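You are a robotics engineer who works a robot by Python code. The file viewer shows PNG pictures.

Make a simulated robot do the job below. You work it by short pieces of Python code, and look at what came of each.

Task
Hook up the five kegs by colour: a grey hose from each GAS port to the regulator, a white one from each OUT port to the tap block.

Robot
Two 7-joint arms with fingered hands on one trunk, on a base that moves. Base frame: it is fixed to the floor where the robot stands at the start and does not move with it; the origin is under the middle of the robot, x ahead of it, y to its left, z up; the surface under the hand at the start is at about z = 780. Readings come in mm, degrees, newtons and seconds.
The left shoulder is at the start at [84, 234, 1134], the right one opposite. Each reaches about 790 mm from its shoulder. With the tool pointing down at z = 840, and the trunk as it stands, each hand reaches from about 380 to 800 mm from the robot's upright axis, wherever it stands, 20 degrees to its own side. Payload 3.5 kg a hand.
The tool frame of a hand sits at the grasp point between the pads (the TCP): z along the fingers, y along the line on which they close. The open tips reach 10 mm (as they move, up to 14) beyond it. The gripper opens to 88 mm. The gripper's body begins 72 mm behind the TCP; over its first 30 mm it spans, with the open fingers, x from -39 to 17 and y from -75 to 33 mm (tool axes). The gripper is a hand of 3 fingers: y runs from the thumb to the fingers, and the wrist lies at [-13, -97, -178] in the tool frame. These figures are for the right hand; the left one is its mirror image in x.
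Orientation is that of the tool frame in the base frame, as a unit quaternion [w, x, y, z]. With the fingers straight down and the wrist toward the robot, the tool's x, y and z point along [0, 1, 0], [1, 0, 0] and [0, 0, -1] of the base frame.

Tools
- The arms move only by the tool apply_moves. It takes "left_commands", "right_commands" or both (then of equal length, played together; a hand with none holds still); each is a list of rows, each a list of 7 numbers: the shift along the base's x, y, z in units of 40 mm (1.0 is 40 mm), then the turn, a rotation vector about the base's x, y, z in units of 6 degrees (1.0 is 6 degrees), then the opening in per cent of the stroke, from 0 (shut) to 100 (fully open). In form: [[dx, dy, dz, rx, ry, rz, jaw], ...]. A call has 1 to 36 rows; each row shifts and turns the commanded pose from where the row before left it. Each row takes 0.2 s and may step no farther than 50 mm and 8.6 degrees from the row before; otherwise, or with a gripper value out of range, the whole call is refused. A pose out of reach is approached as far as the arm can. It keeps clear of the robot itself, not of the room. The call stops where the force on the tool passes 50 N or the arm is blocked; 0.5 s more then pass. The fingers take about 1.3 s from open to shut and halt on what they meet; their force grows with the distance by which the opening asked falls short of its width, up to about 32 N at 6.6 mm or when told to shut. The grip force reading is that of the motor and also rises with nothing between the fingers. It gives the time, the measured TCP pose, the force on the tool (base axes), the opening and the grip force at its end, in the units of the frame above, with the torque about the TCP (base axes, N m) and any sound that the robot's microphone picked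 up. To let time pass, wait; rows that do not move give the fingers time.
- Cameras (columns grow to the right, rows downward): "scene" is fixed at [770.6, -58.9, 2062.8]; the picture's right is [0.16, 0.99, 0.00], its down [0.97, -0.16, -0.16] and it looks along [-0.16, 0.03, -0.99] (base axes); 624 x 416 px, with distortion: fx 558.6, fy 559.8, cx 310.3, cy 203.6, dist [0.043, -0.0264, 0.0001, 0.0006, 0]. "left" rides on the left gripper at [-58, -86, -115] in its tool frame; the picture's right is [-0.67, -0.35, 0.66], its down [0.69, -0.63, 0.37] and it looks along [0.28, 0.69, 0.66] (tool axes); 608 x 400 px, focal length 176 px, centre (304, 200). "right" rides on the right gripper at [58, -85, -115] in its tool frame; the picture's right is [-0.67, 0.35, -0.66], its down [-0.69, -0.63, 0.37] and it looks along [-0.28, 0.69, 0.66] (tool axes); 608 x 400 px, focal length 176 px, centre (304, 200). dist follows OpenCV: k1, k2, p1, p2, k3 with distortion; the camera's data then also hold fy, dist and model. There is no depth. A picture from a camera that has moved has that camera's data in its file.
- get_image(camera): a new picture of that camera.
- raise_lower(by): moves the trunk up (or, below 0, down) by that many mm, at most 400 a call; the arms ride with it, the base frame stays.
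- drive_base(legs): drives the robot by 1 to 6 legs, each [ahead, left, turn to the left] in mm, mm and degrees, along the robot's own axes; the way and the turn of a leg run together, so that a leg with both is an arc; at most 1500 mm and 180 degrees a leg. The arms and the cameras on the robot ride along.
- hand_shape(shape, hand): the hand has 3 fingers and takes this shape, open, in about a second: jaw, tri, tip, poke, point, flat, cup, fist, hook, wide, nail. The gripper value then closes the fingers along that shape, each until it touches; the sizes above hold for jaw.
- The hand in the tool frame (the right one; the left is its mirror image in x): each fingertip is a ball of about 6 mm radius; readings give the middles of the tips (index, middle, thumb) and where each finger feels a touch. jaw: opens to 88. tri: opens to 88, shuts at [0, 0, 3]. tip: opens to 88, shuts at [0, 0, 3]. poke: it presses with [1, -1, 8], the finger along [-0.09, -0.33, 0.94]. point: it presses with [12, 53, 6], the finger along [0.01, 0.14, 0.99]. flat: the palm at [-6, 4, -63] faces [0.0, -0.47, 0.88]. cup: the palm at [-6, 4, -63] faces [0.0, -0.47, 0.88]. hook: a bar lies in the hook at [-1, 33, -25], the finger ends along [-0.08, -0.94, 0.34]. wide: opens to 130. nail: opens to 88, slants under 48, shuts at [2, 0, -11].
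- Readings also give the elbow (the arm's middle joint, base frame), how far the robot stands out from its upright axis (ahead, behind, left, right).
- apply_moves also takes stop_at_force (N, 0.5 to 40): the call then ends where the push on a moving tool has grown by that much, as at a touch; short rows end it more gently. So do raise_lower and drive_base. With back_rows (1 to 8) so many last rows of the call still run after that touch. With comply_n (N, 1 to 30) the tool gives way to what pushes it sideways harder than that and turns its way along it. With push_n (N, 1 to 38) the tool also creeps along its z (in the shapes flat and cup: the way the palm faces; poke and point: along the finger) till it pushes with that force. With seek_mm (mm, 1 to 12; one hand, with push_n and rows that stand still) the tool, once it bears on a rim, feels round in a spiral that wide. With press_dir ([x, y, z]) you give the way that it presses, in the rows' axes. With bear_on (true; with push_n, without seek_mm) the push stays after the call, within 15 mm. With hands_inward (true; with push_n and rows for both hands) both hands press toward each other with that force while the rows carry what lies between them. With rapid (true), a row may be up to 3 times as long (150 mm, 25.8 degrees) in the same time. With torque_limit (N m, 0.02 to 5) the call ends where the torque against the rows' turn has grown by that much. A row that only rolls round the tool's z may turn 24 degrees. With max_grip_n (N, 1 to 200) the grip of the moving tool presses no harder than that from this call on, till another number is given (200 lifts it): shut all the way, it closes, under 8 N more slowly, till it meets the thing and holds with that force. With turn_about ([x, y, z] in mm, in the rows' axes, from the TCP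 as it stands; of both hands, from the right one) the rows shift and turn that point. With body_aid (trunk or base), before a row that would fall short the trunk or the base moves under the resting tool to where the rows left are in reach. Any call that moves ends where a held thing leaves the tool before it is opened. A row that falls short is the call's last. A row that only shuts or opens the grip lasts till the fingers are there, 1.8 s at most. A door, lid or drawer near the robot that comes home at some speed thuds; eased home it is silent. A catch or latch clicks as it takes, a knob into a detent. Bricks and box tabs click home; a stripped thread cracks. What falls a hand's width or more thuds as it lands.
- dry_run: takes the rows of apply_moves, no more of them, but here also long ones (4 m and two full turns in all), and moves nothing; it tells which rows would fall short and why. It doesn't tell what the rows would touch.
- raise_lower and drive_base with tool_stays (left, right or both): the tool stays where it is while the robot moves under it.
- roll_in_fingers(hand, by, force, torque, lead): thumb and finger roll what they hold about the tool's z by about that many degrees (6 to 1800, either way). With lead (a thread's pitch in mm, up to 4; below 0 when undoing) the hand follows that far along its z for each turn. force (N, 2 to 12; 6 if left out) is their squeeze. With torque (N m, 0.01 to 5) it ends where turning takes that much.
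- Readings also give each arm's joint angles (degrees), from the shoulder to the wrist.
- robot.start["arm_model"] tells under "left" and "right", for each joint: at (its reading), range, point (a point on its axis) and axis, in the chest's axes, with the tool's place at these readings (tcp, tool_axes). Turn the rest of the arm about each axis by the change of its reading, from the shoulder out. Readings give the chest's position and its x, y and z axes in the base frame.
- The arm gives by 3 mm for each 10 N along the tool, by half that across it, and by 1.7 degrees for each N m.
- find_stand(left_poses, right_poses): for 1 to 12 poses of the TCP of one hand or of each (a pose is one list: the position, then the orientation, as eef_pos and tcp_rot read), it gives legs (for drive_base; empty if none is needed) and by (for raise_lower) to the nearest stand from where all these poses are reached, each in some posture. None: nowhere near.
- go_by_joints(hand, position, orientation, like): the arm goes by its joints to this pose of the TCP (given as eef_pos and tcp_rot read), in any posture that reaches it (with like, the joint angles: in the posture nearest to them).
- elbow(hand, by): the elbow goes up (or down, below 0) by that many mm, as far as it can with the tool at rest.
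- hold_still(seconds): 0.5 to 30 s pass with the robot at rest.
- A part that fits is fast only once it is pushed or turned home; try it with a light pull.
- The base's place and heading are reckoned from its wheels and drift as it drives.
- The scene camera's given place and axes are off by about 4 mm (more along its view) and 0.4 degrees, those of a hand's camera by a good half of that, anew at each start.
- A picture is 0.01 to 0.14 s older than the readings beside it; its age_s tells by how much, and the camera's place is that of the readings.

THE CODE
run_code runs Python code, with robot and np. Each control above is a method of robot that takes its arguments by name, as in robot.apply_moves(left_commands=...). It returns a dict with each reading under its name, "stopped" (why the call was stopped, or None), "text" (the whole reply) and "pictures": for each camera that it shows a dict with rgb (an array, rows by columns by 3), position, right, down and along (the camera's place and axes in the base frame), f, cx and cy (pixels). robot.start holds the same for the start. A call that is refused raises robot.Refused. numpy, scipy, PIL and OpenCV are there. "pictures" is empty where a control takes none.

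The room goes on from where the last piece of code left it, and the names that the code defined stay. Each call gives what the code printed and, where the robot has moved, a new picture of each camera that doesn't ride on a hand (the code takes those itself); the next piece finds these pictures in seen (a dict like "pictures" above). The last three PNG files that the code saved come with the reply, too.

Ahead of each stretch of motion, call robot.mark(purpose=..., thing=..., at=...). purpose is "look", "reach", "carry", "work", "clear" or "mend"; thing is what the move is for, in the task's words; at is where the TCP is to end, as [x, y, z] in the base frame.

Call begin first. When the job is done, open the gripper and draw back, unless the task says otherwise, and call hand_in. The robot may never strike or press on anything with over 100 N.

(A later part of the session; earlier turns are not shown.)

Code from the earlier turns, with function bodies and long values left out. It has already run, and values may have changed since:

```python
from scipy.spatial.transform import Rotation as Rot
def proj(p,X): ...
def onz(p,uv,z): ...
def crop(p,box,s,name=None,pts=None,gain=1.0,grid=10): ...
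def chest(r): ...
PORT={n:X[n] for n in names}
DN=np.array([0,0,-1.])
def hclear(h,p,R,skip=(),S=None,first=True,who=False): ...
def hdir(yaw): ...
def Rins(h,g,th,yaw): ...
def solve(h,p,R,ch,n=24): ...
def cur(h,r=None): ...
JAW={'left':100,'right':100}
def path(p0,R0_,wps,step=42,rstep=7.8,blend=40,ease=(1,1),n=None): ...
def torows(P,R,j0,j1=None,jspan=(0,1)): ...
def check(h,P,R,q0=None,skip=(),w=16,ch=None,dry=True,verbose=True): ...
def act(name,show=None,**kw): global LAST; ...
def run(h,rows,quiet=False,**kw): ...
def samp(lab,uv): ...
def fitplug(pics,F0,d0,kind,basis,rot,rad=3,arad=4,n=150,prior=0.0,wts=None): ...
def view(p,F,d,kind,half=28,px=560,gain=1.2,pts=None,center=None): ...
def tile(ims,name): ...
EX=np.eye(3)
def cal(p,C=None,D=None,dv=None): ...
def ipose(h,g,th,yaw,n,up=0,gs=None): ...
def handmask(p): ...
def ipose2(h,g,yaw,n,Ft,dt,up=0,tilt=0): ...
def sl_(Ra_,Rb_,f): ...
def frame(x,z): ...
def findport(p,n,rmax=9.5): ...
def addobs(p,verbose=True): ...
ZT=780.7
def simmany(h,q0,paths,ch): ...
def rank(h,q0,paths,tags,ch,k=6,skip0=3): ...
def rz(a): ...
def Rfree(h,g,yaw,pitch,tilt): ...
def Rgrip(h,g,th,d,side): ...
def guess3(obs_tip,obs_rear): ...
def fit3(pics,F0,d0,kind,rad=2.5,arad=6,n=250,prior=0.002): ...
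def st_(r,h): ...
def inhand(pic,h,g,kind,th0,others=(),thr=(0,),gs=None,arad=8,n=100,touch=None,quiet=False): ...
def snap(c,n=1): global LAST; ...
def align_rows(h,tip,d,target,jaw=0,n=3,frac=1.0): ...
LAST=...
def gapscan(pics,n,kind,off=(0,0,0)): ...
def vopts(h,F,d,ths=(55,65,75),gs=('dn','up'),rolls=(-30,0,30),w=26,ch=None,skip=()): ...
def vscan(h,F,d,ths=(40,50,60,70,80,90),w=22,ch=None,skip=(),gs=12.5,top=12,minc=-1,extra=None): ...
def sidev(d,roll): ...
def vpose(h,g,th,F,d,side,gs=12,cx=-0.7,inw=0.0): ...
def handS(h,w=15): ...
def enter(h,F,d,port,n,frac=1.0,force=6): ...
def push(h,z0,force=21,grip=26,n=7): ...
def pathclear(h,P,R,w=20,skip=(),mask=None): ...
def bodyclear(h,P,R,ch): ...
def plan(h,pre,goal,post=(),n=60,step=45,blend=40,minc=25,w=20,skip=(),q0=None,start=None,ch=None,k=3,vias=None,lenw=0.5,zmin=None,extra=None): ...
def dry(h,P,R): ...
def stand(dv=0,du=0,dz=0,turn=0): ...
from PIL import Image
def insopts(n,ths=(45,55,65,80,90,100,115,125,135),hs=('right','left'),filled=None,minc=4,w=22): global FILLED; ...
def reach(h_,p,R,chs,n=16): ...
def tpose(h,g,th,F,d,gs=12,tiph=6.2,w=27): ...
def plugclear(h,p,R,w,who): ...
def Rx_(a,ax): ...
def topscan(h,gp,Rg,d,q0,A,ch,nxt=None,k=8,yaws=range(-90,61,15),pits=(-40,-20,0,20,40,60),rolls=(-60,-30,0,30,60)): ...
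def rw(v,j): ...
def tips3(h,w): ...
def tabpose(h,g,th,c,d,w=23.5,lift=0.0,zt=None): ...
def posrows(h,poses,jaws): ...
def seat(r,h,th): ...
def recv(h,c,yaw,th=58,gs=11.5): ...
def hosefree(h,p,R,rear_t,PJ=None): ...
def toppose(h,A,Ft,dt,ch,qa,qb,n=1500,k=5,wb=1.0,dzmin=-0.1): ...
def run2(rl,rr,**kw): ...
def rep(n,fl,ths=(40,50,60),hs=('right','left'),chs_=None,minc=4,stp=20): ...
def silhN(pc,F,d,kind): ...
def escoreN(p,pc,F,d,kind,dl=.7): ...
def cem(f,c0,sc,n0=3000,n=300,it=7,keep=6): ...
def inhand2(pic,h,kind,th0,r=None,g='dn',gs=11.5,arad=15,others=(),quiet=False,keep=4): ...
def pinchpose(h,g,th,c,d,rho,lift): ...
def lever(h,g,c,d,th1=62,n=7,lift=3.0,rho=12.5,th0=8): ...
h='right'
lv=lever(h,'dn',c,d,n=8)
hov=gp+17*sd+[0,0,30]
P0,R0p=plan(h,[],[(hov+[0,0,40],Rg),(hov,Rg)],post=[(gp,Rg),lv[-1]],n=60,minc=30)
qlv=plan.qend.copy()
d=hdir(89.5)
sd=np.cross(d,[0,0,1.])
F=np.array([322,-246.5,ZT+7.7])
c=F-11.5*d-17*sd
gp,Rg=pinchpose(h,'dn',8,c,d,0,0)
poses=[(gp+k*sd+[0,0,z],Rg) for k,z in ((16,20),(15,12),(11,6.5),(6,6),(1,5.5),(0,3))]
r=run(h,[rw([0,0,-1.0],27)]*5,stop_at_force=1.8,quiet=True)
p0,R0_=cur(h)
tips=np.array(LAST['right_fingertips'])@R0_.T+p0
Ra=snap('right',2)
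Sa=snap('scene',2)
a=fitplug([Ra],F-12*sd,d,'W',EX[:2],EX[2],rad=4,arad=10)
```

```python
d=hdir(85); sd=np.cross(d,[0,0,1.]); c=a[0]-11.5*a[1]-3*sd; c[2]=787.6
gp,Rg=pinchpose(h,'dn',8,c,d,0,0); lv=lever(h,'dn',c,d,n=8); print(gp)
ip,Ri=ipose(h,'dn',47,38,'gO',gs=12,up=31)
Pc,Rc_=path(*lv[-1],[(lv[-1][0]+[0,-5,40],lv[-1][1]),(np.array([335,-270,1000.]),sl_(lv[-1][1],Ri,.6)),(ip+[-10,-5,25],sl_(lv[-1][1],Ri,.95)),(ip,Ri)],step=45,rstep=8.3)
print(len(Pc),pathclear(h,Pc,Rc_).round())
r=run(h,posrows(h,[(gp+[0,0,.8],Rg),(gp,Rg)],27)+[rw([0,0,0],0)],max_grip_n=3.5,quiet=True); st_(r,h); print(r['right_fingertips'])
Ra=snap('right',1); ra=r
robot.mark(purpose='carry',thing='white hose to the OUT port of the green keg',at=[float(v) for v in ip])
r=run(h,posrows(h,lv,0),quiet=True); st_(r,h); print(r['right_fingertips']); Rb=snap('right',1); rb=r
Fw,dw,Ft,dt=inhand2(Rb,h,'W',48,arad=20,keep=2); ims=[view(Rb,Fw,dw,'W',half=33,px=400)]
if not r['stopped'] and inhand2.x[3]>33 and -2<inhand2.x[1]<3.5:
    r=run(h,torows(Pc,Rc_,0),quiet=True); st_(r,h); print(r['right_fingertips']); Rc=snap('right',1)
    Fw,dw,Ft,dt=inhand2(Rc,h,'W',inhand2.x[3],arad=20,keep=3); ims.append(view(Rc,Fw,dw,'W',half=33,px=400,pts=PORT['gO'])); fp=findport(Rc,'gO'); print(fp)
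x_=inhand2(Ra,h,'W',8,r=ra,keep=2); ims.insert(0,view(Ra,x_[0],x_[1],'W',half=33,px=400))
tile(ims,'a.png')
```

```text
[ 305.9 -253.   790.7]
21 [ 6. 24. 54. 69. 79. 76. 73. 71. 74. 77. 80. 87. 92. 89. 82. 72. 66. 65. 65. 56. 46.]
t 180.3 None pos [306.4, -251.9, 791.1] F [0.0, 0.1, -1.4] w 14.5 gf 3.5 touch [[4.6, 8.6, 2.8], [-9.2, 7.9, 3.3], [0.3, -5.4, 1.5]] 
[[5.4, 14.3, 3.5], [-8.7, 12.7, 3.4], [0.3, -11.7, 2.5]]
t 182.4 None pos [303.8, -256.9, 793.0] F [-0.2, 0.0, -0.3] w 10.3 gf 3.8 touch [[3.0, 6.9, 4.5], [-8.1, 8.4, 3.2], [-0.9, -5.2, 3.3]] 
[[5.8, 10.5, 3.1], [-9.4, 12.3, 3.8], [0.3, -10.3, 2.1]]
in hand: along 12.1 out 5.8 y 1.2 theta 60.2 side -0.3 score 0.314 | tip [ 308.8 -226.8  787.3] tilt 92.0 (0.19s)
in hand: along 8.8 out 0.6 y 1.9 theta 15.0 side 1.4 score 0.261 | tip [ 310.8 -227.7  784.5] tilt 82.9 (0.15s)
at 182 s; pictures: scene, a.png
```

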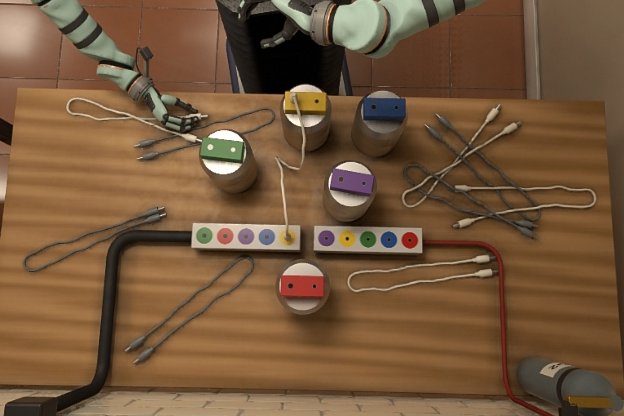

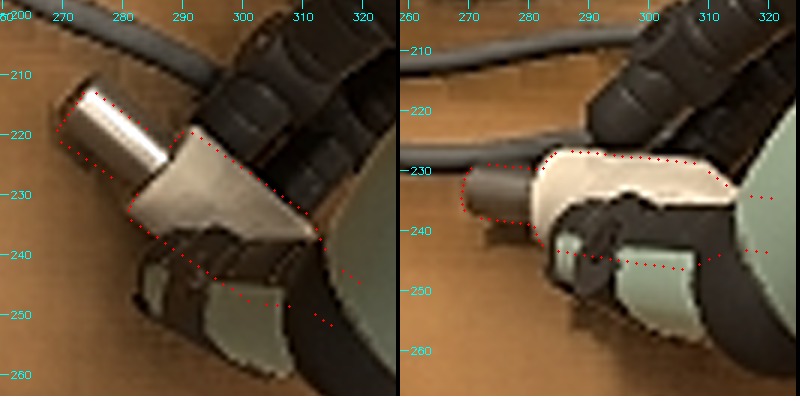

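```python
ch=chest(LAST)
for yaw in range(-100,121,20):
    ip,Ri=ipose(h,'dn',10,yaw,'gO',gs=12); s=solve(h,ip,Ri,ch,30); print(yaw,hclear(h,ip,Ri,S=handS(h,16),first=False,who=True),None if s is None else (s[0][0].round(),s[1][0].round()))
qg=np.array([-10.4,45,-23.5,125,33,-68,69.])
for yaw in (-60,-30,0,20,40,60):
    ip,Ri=ipose(h,'dn',10,yaw,'gO',gs=12,up=31); print('yaw',yaw)
    plan(h,[(gp+[0,0,40],Rg)],[(ip+[0,0,25],Ri),(ip,Ri)],post=[(ip-[0,0,31],Ri)],start=(gp,Rg),q0=qg,n=40,minc=30,k=1,vias=[[(np.array([330,-270,1000.]),sl_(Rg,Ri,.6))]])
```

```text
-100 (-37.3, 'plugyO', [-13.0, -97.0, -178.0]) (array([  20.,  -19.,  -17.,   90.,  -60., -107.,   20.]), np.float64(-17.0))
-80 (3.8, 'kegg', [5.0, 32.0, -17.0]) (array([ 101.,   19., -127.,  108.,  113., -152.,  143.]), np.float64(8.0))
-60 (3.8, 'kegg', [5.0, 32.0, -17.0]) (array([  6.,  10., -35., 121., -35., -85.,  -1.]), np.float64(23.0))
-40 (3.8, 'kegg', [5.0, 32.0, -17.0]) (array([-11.,  -5., -16., 129., -16., -41., -58.]), np.float64(15.0))
-20 (3.7, 'kegg', [2.0, -21.0, -16.0]) (array([ -6.,  30., -20., 132.,   3., -37., -44.]), np.float64(12.0))
0 (5.3, 'kegg', [2.0, -21.0, -16.0]) (array([ -6.,  38., -11., 126.,  65., -28., -99.]), np.float64(18.0))
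20 (6.7, 'kegg', [2.0, -21.0, -16.0]) (array([ -1.,  41.,  -5., 115., -88.,  48.,  21.]), np.float64(29.0))
40 (6.4, 'kegg', [2.0, -21.0, -16.0]) (array([  76.,   77., -116.,  102.,   20.,   60.,  -71.]), np.float64(30.0))
60 (4.5, 'kegg', [2.0, -21.0, -16.0]) (array([ 24.,  50., -21.,  83., -75.,  99., -24.]), np.float64(30.0))
80 (4.0, 'kegg', [2.0, -21.0, -16.0]) (array([ 44.,  51., -44.,  63., -79., 127., -53.]), np.float64(30.0))
100 (5.7, 'kegg', [2.0, -21.0, -16.0]) None
120 (6.2, 'kegg', [2.0, -21.0, -16.0]) None
yaw -60
  cand 23 score -22 rows 38 margin 6/19 arm 76 viol 9 dq 23 j6 7 err 0 [8, 9, -34, 125, 97, 88, 122]
yaw -30
  cand 5 score -19 rows 37 margin 0/0 arm 57 viol 0 dq 24 j6 2 err 0 [-9, 1, -12, 136, 164, 49, 84]
yaw 0
  cand 34 score -1 rows 19 margin 1/12 arm 142 viol 0 dq 6 j6 16 err 0 [11, 71, -37, 132, -25, -20, 10]
yaw 20
  cand 26 score 7 rows 21 margin 10/24 arm 144 viol 0 dq 8 j6 1 err 0 [10, 72, -29, 120, -29, 19, -5]
yaw 40
  cand 31 score 5 rows 24 margin 10/40 arm 125 viol 0 dq 12 j6 2 err 0 [11, 52, -11, 104, -70, 68, 1]
yaw 60
  cand 1 score 2 rows 24 margin 7/57 arm 146 viol 0 dq 9 j6 2 err 0 [29, 60, -31, 87, -59, 91, -24]
at 182 s; pictures: none, as the robot has not moved
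```

```python
robot.mark(purpose='mend',thing='plug of the white hose',at=[float(v) for v in gp])
back=[(p+[0,0,1.5],R) for p,R in lv[::-1][1:]]+[(gp+[0,0,2.5],Rg)]
r=run(h,[rw([0,0,.5],27)]+posrows(h,back,27),quiet=True); st_(r,h)
Ra=snap('right',2); handmask(Ra)
a=fitplug([Ra],np.r_[(c+11.5*d)[:2],788],d,'W',EX[:2],EX[2],rad=4,arad=10); print(a[0].round(1),np.degrees(np.arctan2(a[1][1],a[1][0])).round(1),a[2],(c+11.5*d).round(1))
p0,R0_=cur(h); tips=np.array(LAST['right_fingertips'])@R0_.T+p0; print(tips-[0,0,779.7])
tile([view(Ra,a[0],a[1],'W',half=50,px=600,pts=tips)],'a.png')
```

```text
t 185.4 None pos [307.6, -252.2, 794.8] F [1.1, 0.3, 0.2] w 23.2 gf 0.1 touch None 
[ 309.3 -243.3  788. ] 82.5 0.332 [ 306.9 -242.1  787.6]
[[ 326.6 -247.8   12.5]
 [ 324.9 -261.    11.4]
 [ 289.2 -251.3   13.3]]
at 185 s; pictures: scene, a.png
```

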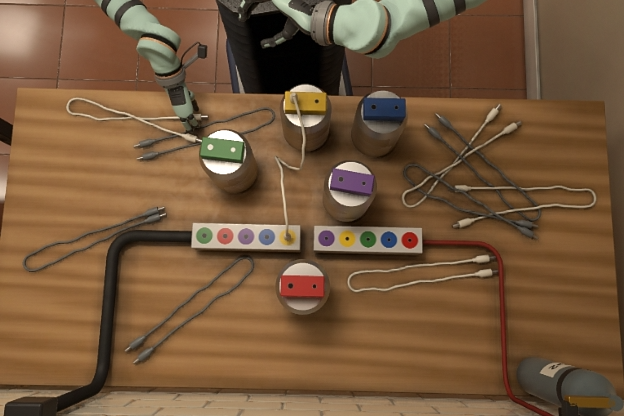

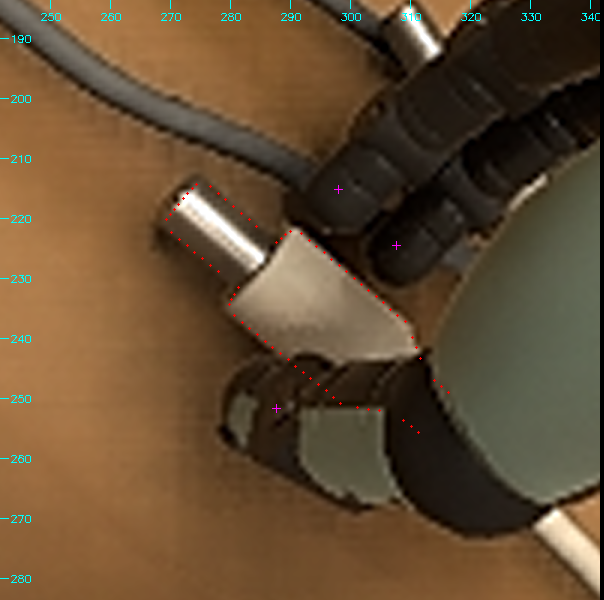

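```python
d=hdir(84); c=a[0]-11.5*a[1]; c[2]=787.6; gp,Rg=pinchpose(h,'dn',8,c,d,0,0)
r=run(h,posrows(h,[(gp+[0,0,z],Rg) for z in (2.5,1.2,.2,-.8,-1.8)],27),stop_at_force=1.8,quiet=True); st_(r,h)
r=run(h,[rw([0,0,.4],0)],max_grip_n=5,quiet=True); st_(r,h); print(r['right_fingertips']); Ra=snap('right',1); ra=r
ip,Ri=ipose(h,'dn',10,25,'gO',gs=12,up=28); p0,R0_=cur(h)
Pc,Rc_=path(p0,R0_,[(p0+[0,0,40],R0_),(np.array([335,-275,990.]),sl_(R0_,Ri,.62)),(ip+[-10,-5,25],sl_(R0_,Ri,.95)),(ip,Ri)],step=45,rstep=8.3); print(len(Pc),pathclear(h,Pc,Rc_).round())
robot.mark(purpose='carry',thing='white hose to the OUT port of the green keg',at=[float(v) for v in ip])
rows=torows(Pc,Rc_,0)
r=run(h,rows,quiet=True); st_(r,h); print(r['right_fingertips']); Rc=snap('right',1); Lc_=snap('left',1)
Fw,dw,Ft,dt=inhand2(Rc,h,'W',10,arad=25,keep=3)
x_=inhand2(Ra,h,'W',8,r=ra,keep=2)
tile([view(Ra,x_[0],x_[1],'W',half=33,px=400),view(Rc,Fw,dw,'W',half=45,px=450,pts=PORT['gO']),view(Lc_,Fw,dw,'W',half=45,px=450,pts=PORT['gO'])],'a.png')
```

```text
t 186.7 stopped in row 4 (right hand): the force on the tool changed by as much as was asked; the commanded pose now lies on the row's line, as far along as the tool got pos [306.8, -253.9, 790.6] F [0.6, 0.5, 2.0] w 23.5 gf 0.1 touch [None, [-12.7, 15.7, 8.8], None] 
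t 187.8 None pos [306.5, -254.4, 791.1] F [-1.0, -0.5, -0.4] w 10.7 gf 5.4 touch [[5.6, 7.7, 3.3], [-9.2, 6.8, 3.6], [-0.6, -7.1, 2.8]] 
[[5.5, 11.8, 2.4], [-9.0, 11.8, 3.4], [-0.3, -12.3, 3.1]]
20 [17. 35. 64. 66. 65. 64. 64. 65. 69. 76. 81. 87. 88. 80. 72. 64. 56. 53. 44. 33.]
t 192.1 stopped in row 19 (right hand): the held thing left the tool; the commanded pose is now the measured one pos [432.5, -211.1, 1026.9] F [0.2, -1.0, -0.7] w 0.2 gf 4.3 touch None thud
[[4.9, 5.9, 3.8], [-9.4, 4.7, 4.3], [-0.4, -7.2, 3.3]]
in hand: along 8.1 out 3.4 y -0.2 theta 11.9 side -0.8 score 0.220 | tip [ 438.3 -208.  1002.8] tilt 2.2 (0.20s)
in hand: along 12.7 out 0.6 y 0.5 theta 17.3 side 0.3 score 0.261 | tip [ 310.1 -226.5  783. ] tilt 80.8 (0.13s)
at 192 s; pictures: scene, a.png
```

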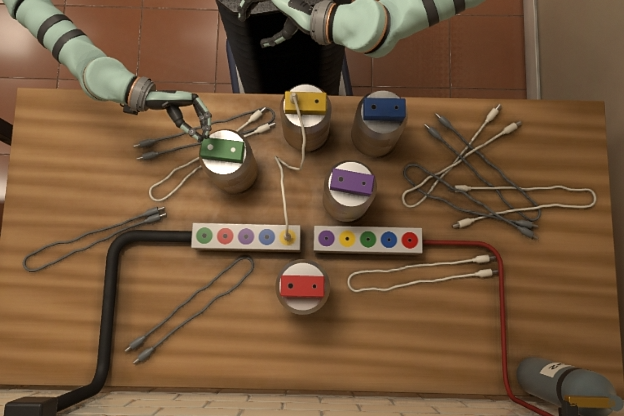

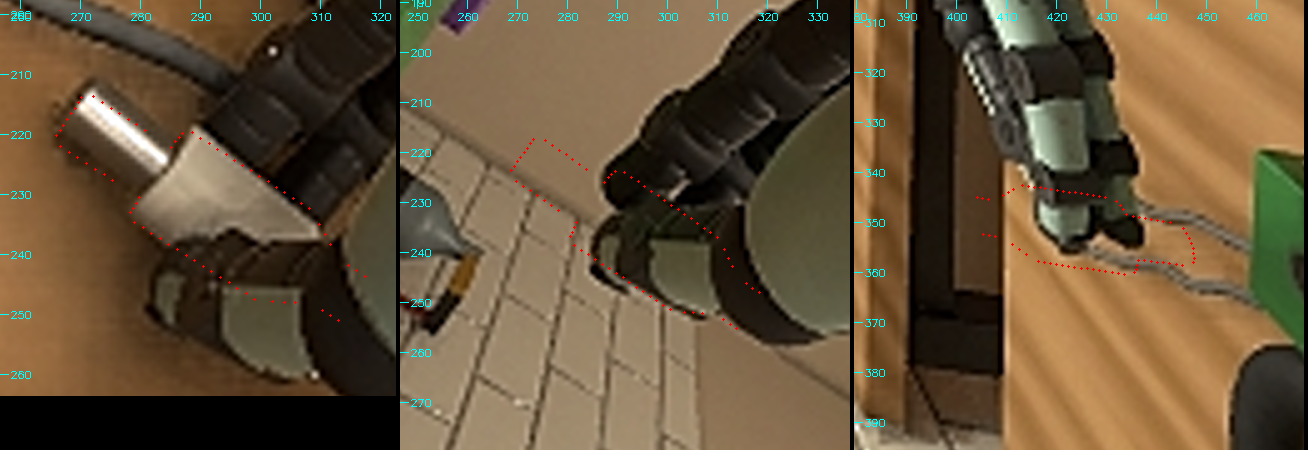

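```python
La=snap('left',3); Ra=snap('right',3); Sa=snap('scene',3)
crop(La,(0,0,608,400),2,'a.png',grid=50); crop(Ra,(0,0,608,400),2,'b.png',grid=50); crop(Sa,(120,70,360,250),5,'c.png',grid=20)
```

```text
at 192 s; pictures: a.png, b.png, c.png
```

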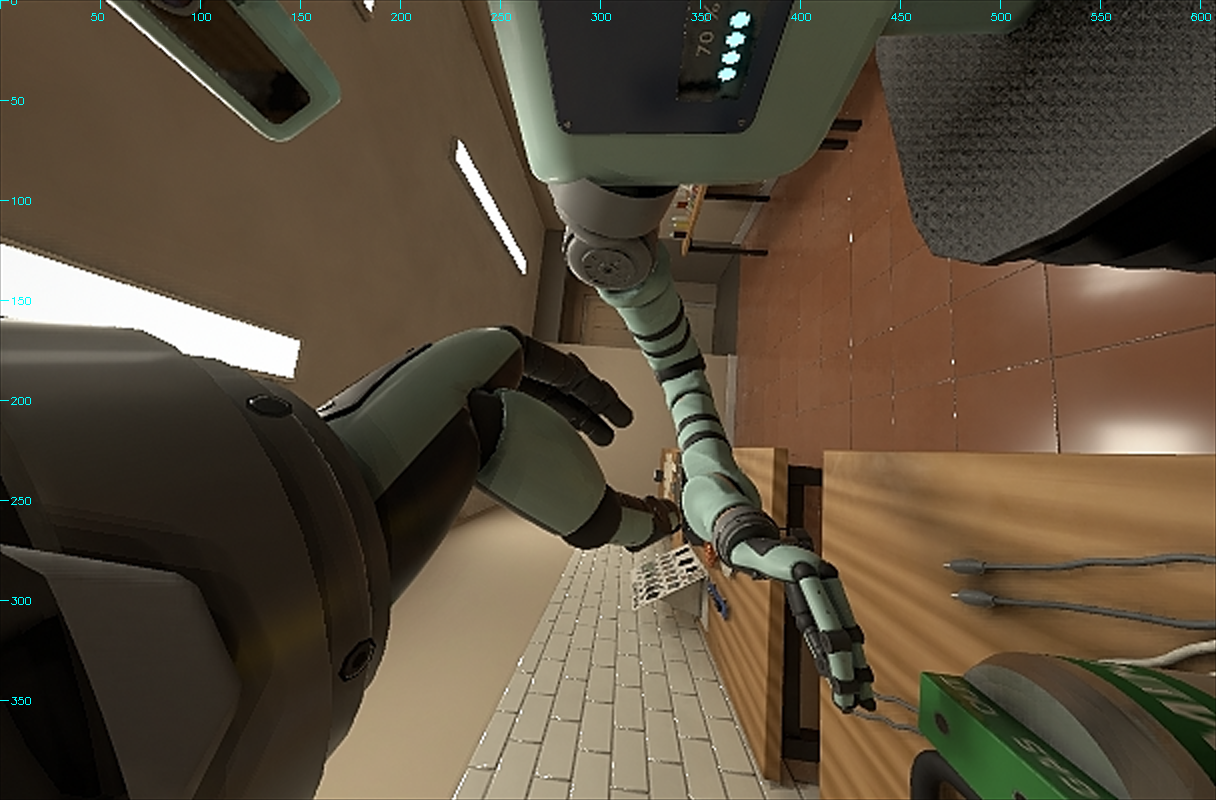

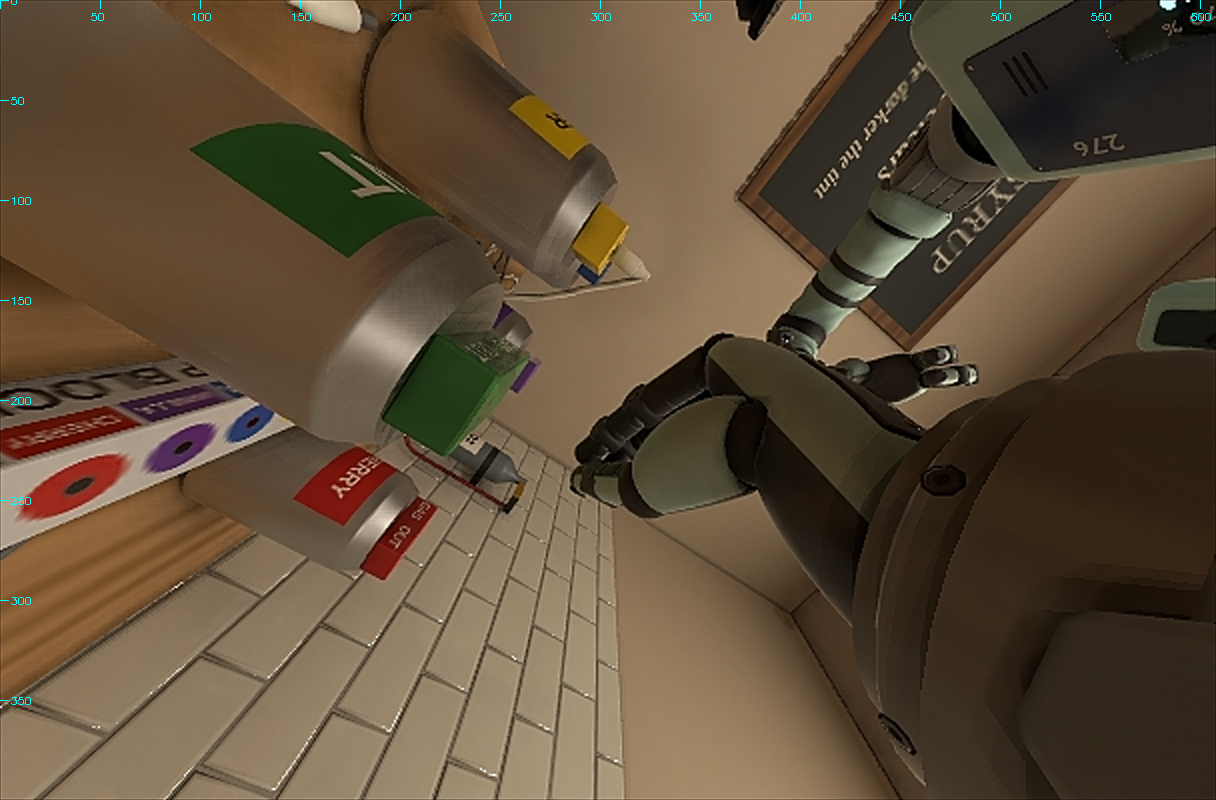

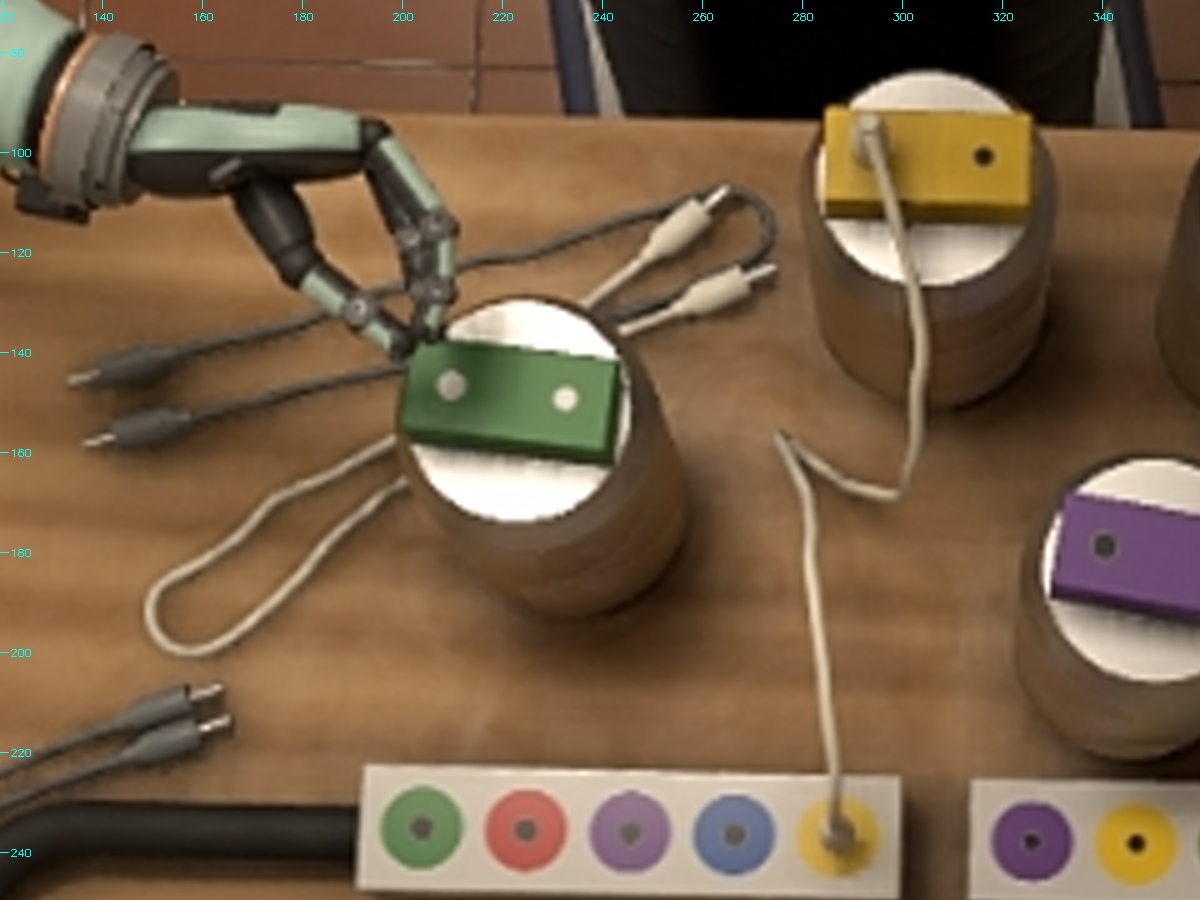

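```python
Sc=cal(Sa)
def trace(p,pts,kind='W',z=None,half=4):
    """refine rough pixel points to the hose's middle line, return table points"""
    pc=cal(p); pts=np.array(pts,float); t=np.gradient(pts,axis=0); t/=np.linalg.norm(t,axis=1,keepdims=True); n=np.c_[-t[:,1],t[:,0]]; out=[]; s=np.arange(-half,half+.01,.25)
    for q,nn,tt in zip(pts,n,t):
        c=np.mean([samp(p['rgb'],q+s[:,None]*nn+k*tt) for k in (-1,0,1)],0); f=c[:,2]/c[:,0] if kind=='G' else c[:,2]
        w=np.clip(f-(f.min()+f.max())/2,0,None); out.append(q+nn*(w*s).sum()/w.sum())
    return np.array([onz(pc,u,z or ZT+2.5) for u in out]),np.array(out)
X,uv=trace(Sa,[(197,158),(188,162),(178,167.5),(171,174),(165,180),(157,184),(151,188),(150,194),(154,199.5),(161,200),(168,196),(176,188),(184,179),(192,171),(199,166)],half=3)
print(X.round(1)); crop(Sa,(130,140,220,225),10,'a.png',pts=uv)
```

```text
[[ 407.  -264.7  783.2]
 [ 415.3 -286.   783.2]
 [ 422.8 -311.2  783.2]
 [ 433.7 -330.5  783.2]
 [ 444.3 -346.3  783.2]
 [ 452.2 -364.7  783.2]
 [ 460.1 -379.8  783.2]
 [ 474.7 -383.3  783.2]
 [ 488.  -374.6  783.2]
 [ 490.6 -359.7  783.2]
 [ 484.3 -343.5  783.2]
 [ 470.2 -322.   783.2]
 [ 452.2 -301.   783.2]
 [ 437.7 -279.3  783.2]
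 [ 427.9 -262.1  783.2]]
at 192 s; pictures: a.png
```

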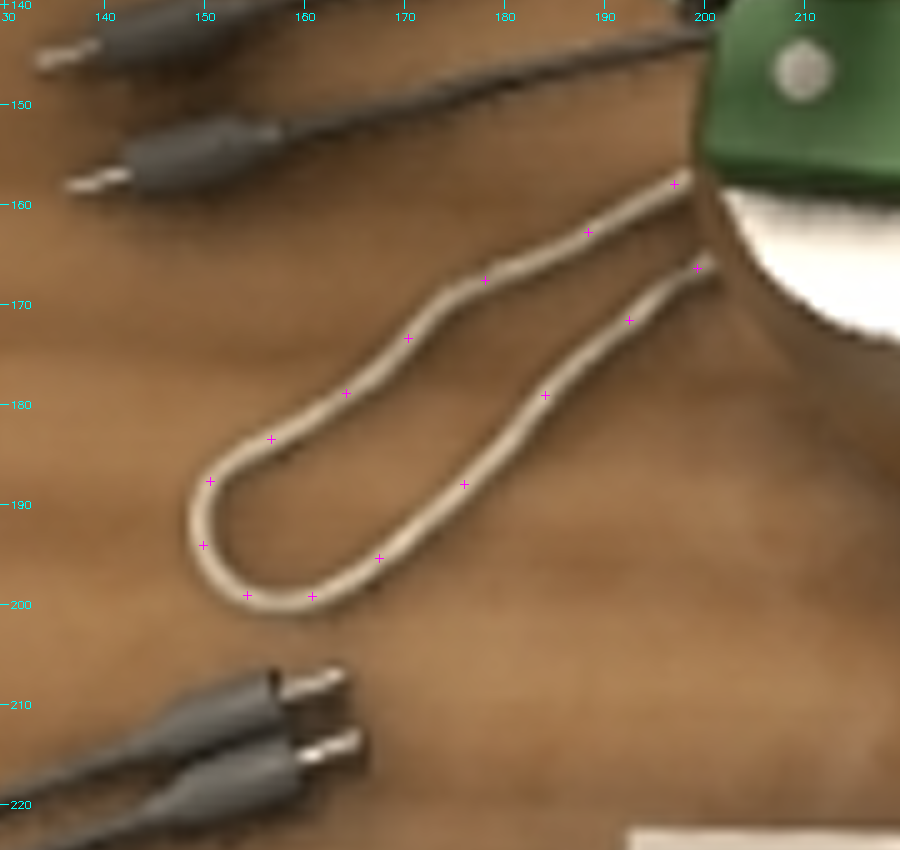

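```python
h='right'
def Rdown(yyaw): y=hdir(yyaw); return np.array([np.cross(y,DN),y,DN]).T
sc_=np.array([450.3,-360.3,779.]); Rs=Rdown(24); hov=sc_+[0,0,22]-1.5*Rs[:,0]
print(hclear(h,sc_,Rs,S=handS(h,20),first=False,who=True))
P,R=plan(h,[],[(hov+[0,0,50],Rs),(hov,Rs)],post=[(sc_,Rs)],n=40,minc=30,vias=[[(np.array([420,-300,1000.]),sl_(cur(h)[1],Rs,.35))]])
if dry(h,*plan.full):
    robot.mark(purpose='reach',thing='white hose, at its bend',at=[float(v) for v in sc_])
    r=act('hand_shape',shape='nail',hand='right'); JAW[h]=100
    r=run(h,torows(P,R,23))
    Ra=snap('right',2); p0,R0_=cur(h); tips=np.array(LAST['right_fingertips'])@R0_.T+p0; print(LAST['right_fingertips'],tips-[0,0,ZT])
    crop(Ra,(220,160,380,320),5,'a.png',pts=np.r_[proj(cal(Ra),X),proj(cal(Ra),tips)])
```

```text
(4.8, 'table', [2.0, -23.0, -16.0])
  cand 1 score 15 rows 17 margin 20/51 arm 136 viol 0 dq 10 j6 1 err 0 [54, 75, -94, 93, 44, -12, 51]
  cand 37 score 15 rows 17 margin 24/47 arm 133 viol 0 dq 12 j6 2 err 0 [58, 75, -100, 93, 32, -10, 64]
  cand 5 score 14 rows 18 margin 19/51 arm 136 viol 0 dq 16 j6 4 err 0 [33, 72, -64, 93, 67, -24, 21]
  dry: every row is in reach
right t 197.0 stopped None pos [452.6, -362.5, 800.0] F [0.4, -0.3, -0.3] T [-0.05, 0.02, -0.02] w 20.2 gf 0.0 
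   q [52.4, 75.3, -91.5, 93.5, 48.8, -12.3, 44.8] elbow [186.8, -501.4, 1183.6]
   right joints allow a turn about the tool's z of : [170.0, 0.0]
[[2.1, 15.8, -11.3], [-7.2, -2.6, -40.3], [1.3, -17.1, -11.7]] [[ 466.2 -354.1   30.5]
 [ 453.4 -370.2   59.6]
 [ 436.5 -368.3   31.1]]
at 197 s; pictures: scene, a.png
```

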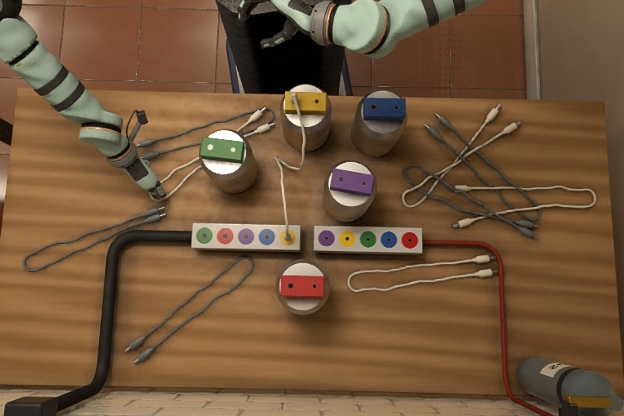

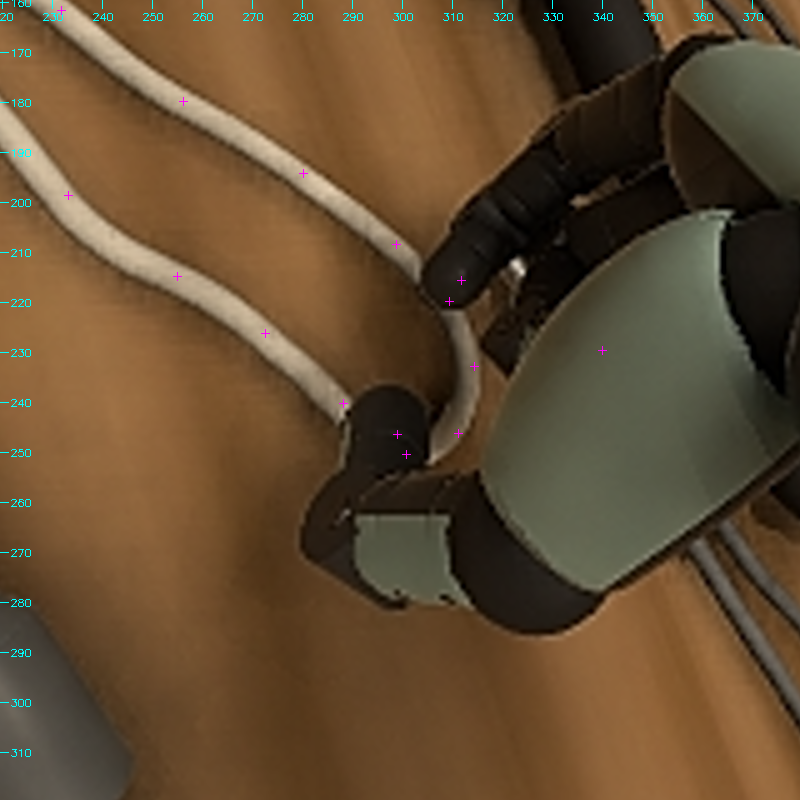

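```python
r=run(h,[rw([-1,0,-10],23),rw([0,0,-9],23)],quiet=True)
r=run(h,[rw([0,0,-2],23)]*6,stop_at_force=2.5,quiet=True); st_(r,h)
r=run(h,[rw([0,0,0],0),rw([0,0,0],0)],push_n=3,max_grip_n=12,quiet=True); st_(r,h); print(r['right_fingertips'])
Ra=snap('right',1)
robot.mark(purpose='carry',thing='white hose, by its bend',at=[380.,-100.,1400.])
r=run(h,[rw([0,0,8],0)]*4,quiet=True); st_(r,h); print(r['right_fingertips'])
Rb=snap('right',1)
tile([crop(Ra,(250,190,350,290),6),crop(Rb,(250,190,350,290),6)],'a.png')
```

```text
t 199.3 stopped in row 5 (right hand): the force on the tool changed by as much as was asked; the commanded pose now lies on the row's line, as far along as the tool got pos [452.7, -362.5, 775.6] F [0.9, 0.3, 0.8] w 20.0 gf 0.1 touch [[5.1, 13.7, -3.9], None, None] 
t 201.4 None pos [450.8, -362.7, 775.4] F [1.0, -1.1, 3.1] w 0.4 gf 12.0 touch [[5.4, 8.3, -5.0], None, [-1.4, -5.0, -5.0]] 
[[3.5, 4.5, -9.4], [-7.3, -2.5, -45.1], [2.0, -9.2, -10.4]]
t 202.7 None pos [451.4, -362.0, 807.4] F [0.9, -0.4, 0.2] w 0.1 gf 12.2 touch None 
[[4.5, 4.6, -9.8], [-7.6, -2.2, -48.5], [2.0, -9.2, -10.4]]
at 203 s; pictures: scene, a.png
```

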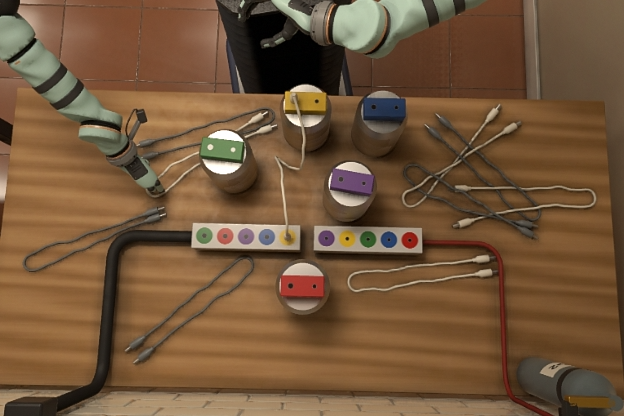

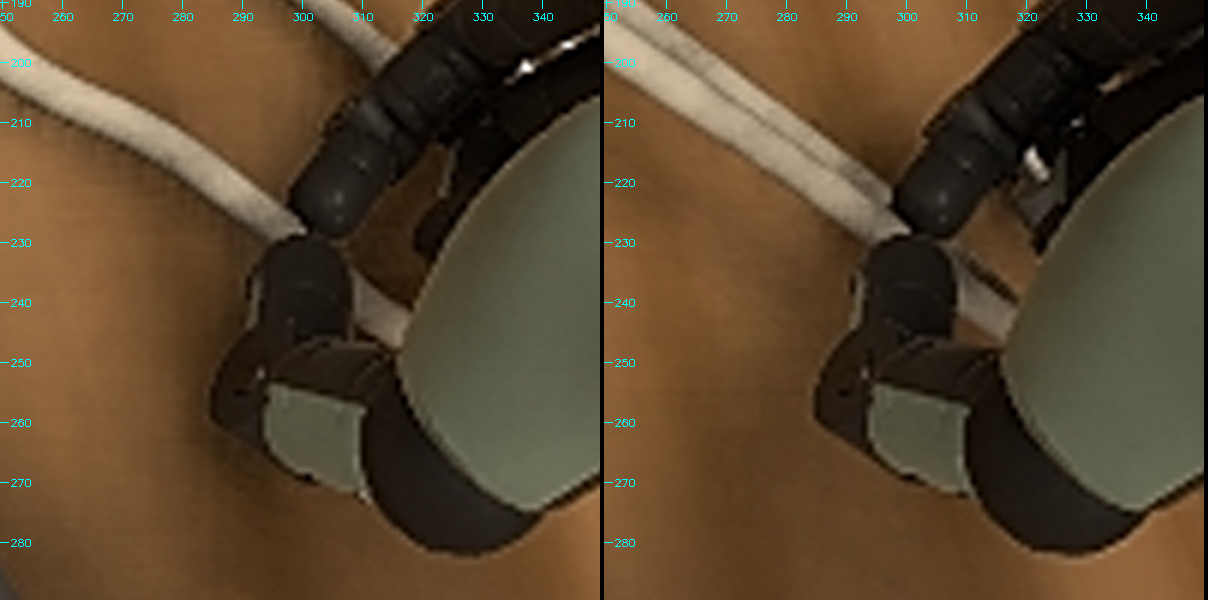

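```python
ch=chest(LAST)
def Rgive(yyaw,pitch):
    R=Rdown(yyaw); ax=np.cross(DN,hdir(yyaw)); return Rot.from_rotvec(ax*np.radians(pitch)).as_matrix()@R
for pos in ((335,-150,1130),(350,-110,1370),(420,0,1300),(480,0,1250)):
    o=[]
    for yy in (25,45,65):
        for pit in (0,30,60):
            s=solve('right',np.array(pos,float),Rgive(yy,pit),ch,20); o.append('%d/%d:%s'%(yy,pit,'-' if s is None else '%.0f'%s[1][0]))
    print(pos,' '.join(o))
print(cur('left')[0],LAST['left_joint angles'])
```

```text
(335, -150, 1130) 25/0:4 25/30:- 25/60:- 45/0:8 45/30:- 45/60:- 65/0:8 65/30:8 65/60:10
(350, -110, 1370) 25/0:16 25/30:14 25/60:- 45/0:18 45/30:15 45/60:- 65/0:24 65/30:23 65/60:14
(420, 0, 1300) 25/0:30 25/30:17 25/60:4 45/0:30 45/30:20 45/60:6 65/0:30 65/30:29 65/60:16
(480, 0, 1250) 25/0:30 25/30:24 25/60:13 45/0:30 45/30:28 45/60:18 65/0:30 65/30:30 65/60:29
[ 316.4  -74.7 1185.5] [103.5, 54.5, -90.2, 116.2, -0.8, 39.3, 33.8]
at 203 s; pictures: none, as the robot has not moved
```

```python
p0,R0_=cur('right'); R1=Rgive(60,10)
PR,RR=path(p0,R0_,[(p0+[-15,10,80],R0_),(np.array([385,-290,1020.]),sl_(R0_,R1,.6)),(np.array([350,-175,1130.]),R1),(np.array([350,-150,1190.]),R1)],step=35); check('right',PR,RR)
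pl0,Rl0=cur('left'); Rl=Rins('left','dn',58,-55); PLf,RLf=path(pl0,Rl0,[(np.array([350,50,1150.]),Rl)],n=8); check('left',PLf,RLf)
r=run2(torows(PLf,RLf,45),torows(PR,RR,0)); st_(r,'right'); print(r['right_fingertips'],r['right_joint angles'])
Ra=snap('right',1); La=snap('left',1)
crop(La,(0,0,608,400),2,'a.png',grid=50); crop(Ra,(100,50,500,400),3,'b.png',grid=50)
```

```text
rows 15 hand clear (33.3, 'table', [2.0, -21.0, -16.0]) at 0 | sim err 0 margin 5 arm clear 157@0 minJ6 14 end [108.  96. -85. 137. 125. -45.  13.] elbow [ 136. -503. 1357.]
  dry: every row is in reach
rows 8 hand clear (143.8, 'plugyO', [-2.0, -21.0, -16.0]) at 4 | sim err 0 margin 24 arm clear 135@0 minJ6 41 end [ 124.   67. -113.  120.  -26.   50.   42.] elbow [ 239.  401. 1411.]
  dry: every row is in reach
t 206.7 None pos [350.1, -150.4, 1192.6] F [0.3, 0.6, -0.4] w 0.0 gf 12.1 touch None 
[[3.2, 5.2, -9.8], [-7.6, -2.2, -48.5], [2.0, -9.2, -10.4]] [106.2, 97.0, -82.4, 137.3, 125.4, -46.0, 14.2]
at 207 s; pictures: scene, a.png, b.png
```

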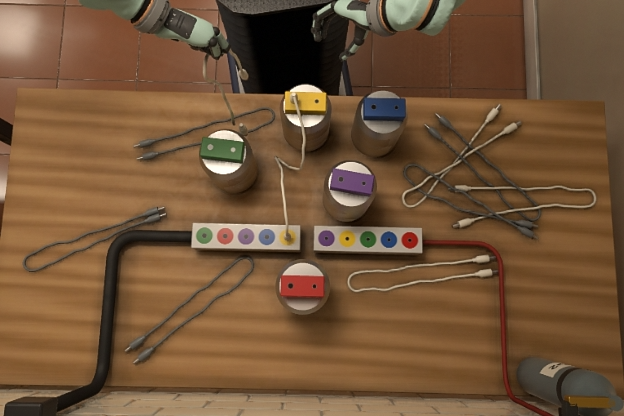

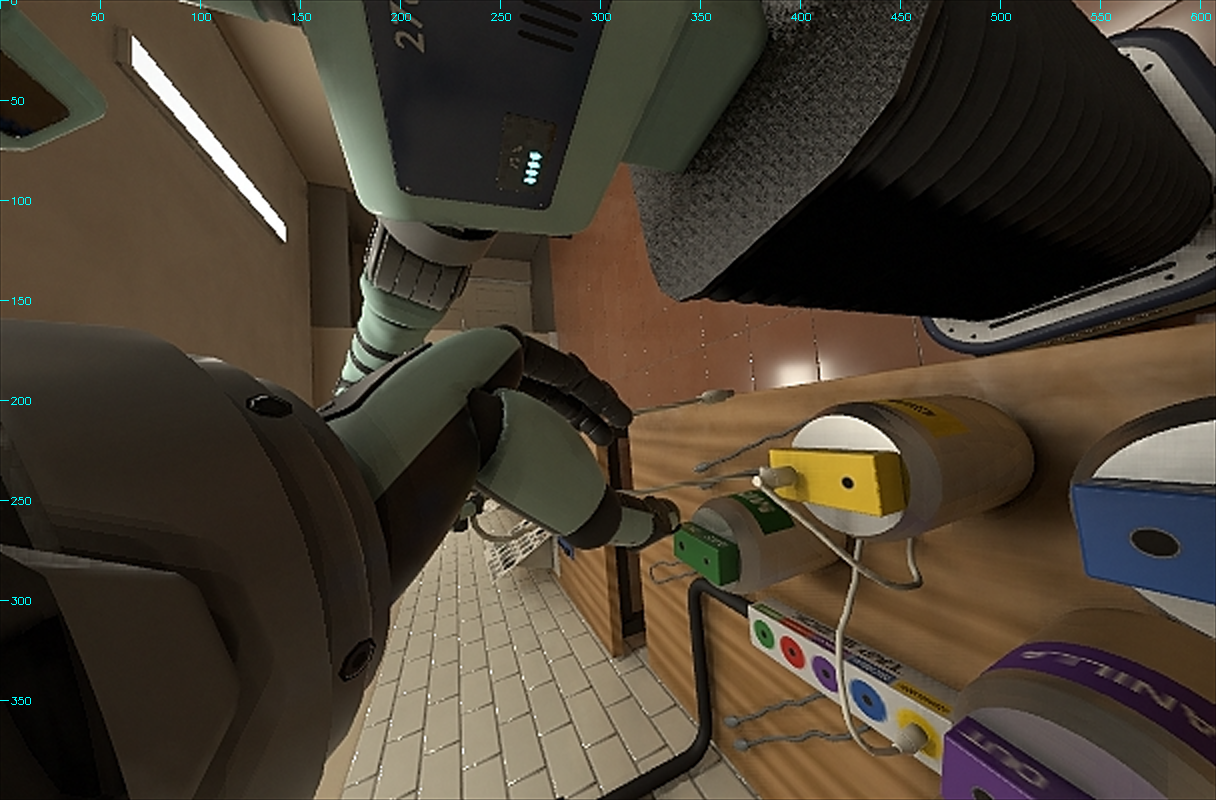

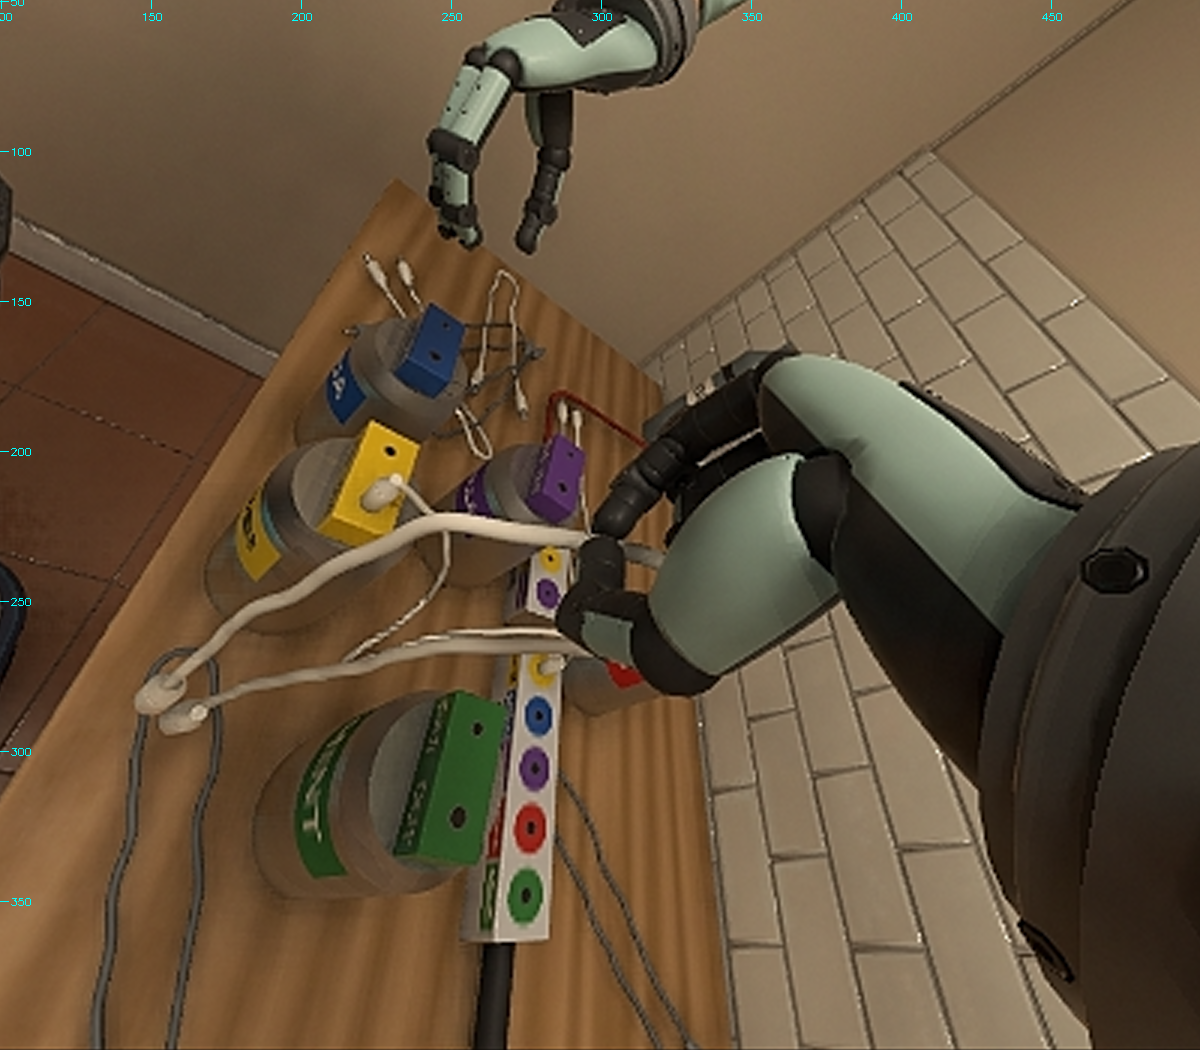

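```python
Rb=snap('right',1); Lb=snap('left',1); Sb=snap('scene',1)
tile([crop(La,(330,180,400,260),7,gain=1.3),crop(Lb,(330,180,400,260),7,gain=1.3)],'a.png')
tile([crop(Ra,(130,260,190,310),8,gain=1.2),crop(Rb,(130,260,190,310),8,gain=1.2),crop(Sb,(195,40,265,150),5,gain=1.3)],'b.png')
```

```text
at 212 s; pictures: a.png, b.png
```

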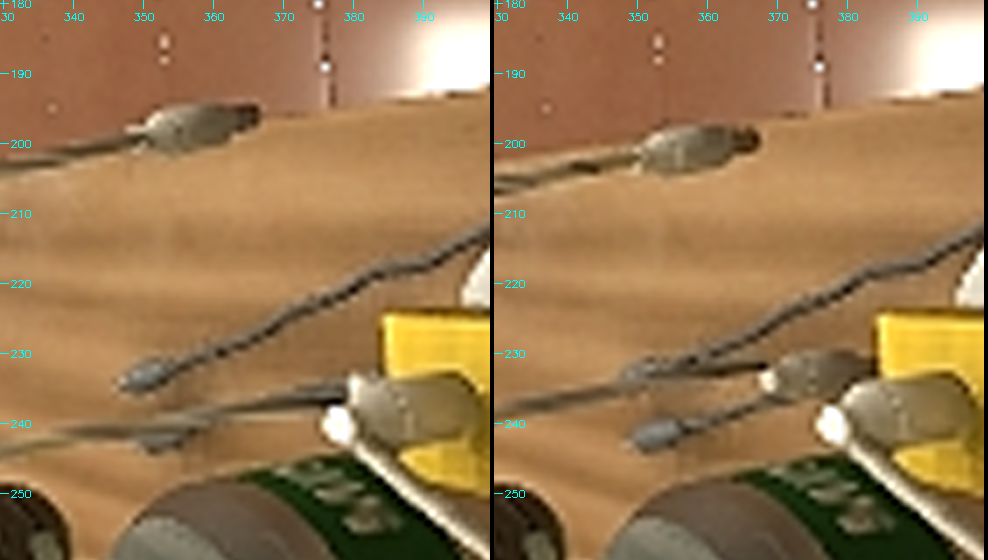

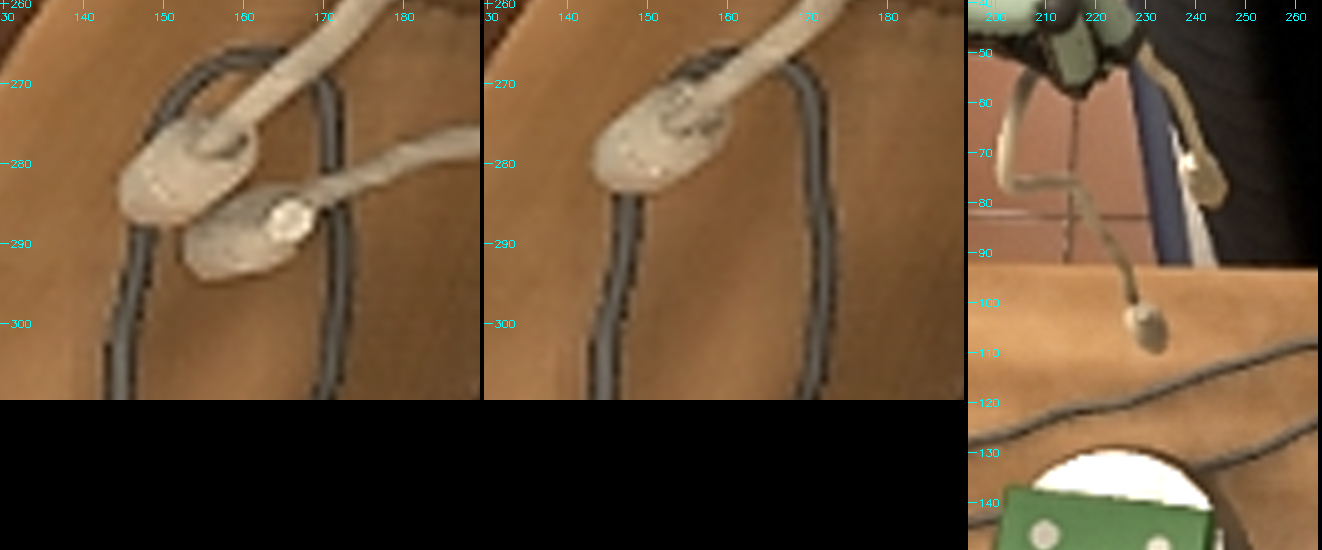

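```python
fr=[]
for i in range(16):
    r_=robot.get_image(camera='scene'); fr.append((r_.get('t'),r_['pictures']['scene']))
print([f[0] for f in fr], r_['text'][:200])
ims=[crop({'rgb':f[1]['rgb'].astype(np.float32)},(200,55,260,145),3,gain=1.3,grid=0) for f in fr]
Image.fromarray(np.concatenate([np.concatenate(ims[:8],1),np.concatenate(ims[8:],1)],0)).save('a.png')
```

```text
[None, None, None, None, None, None, None, None, None, None, None, None, None, None, None, None] taken
at 220 s; pictures: a.png
```

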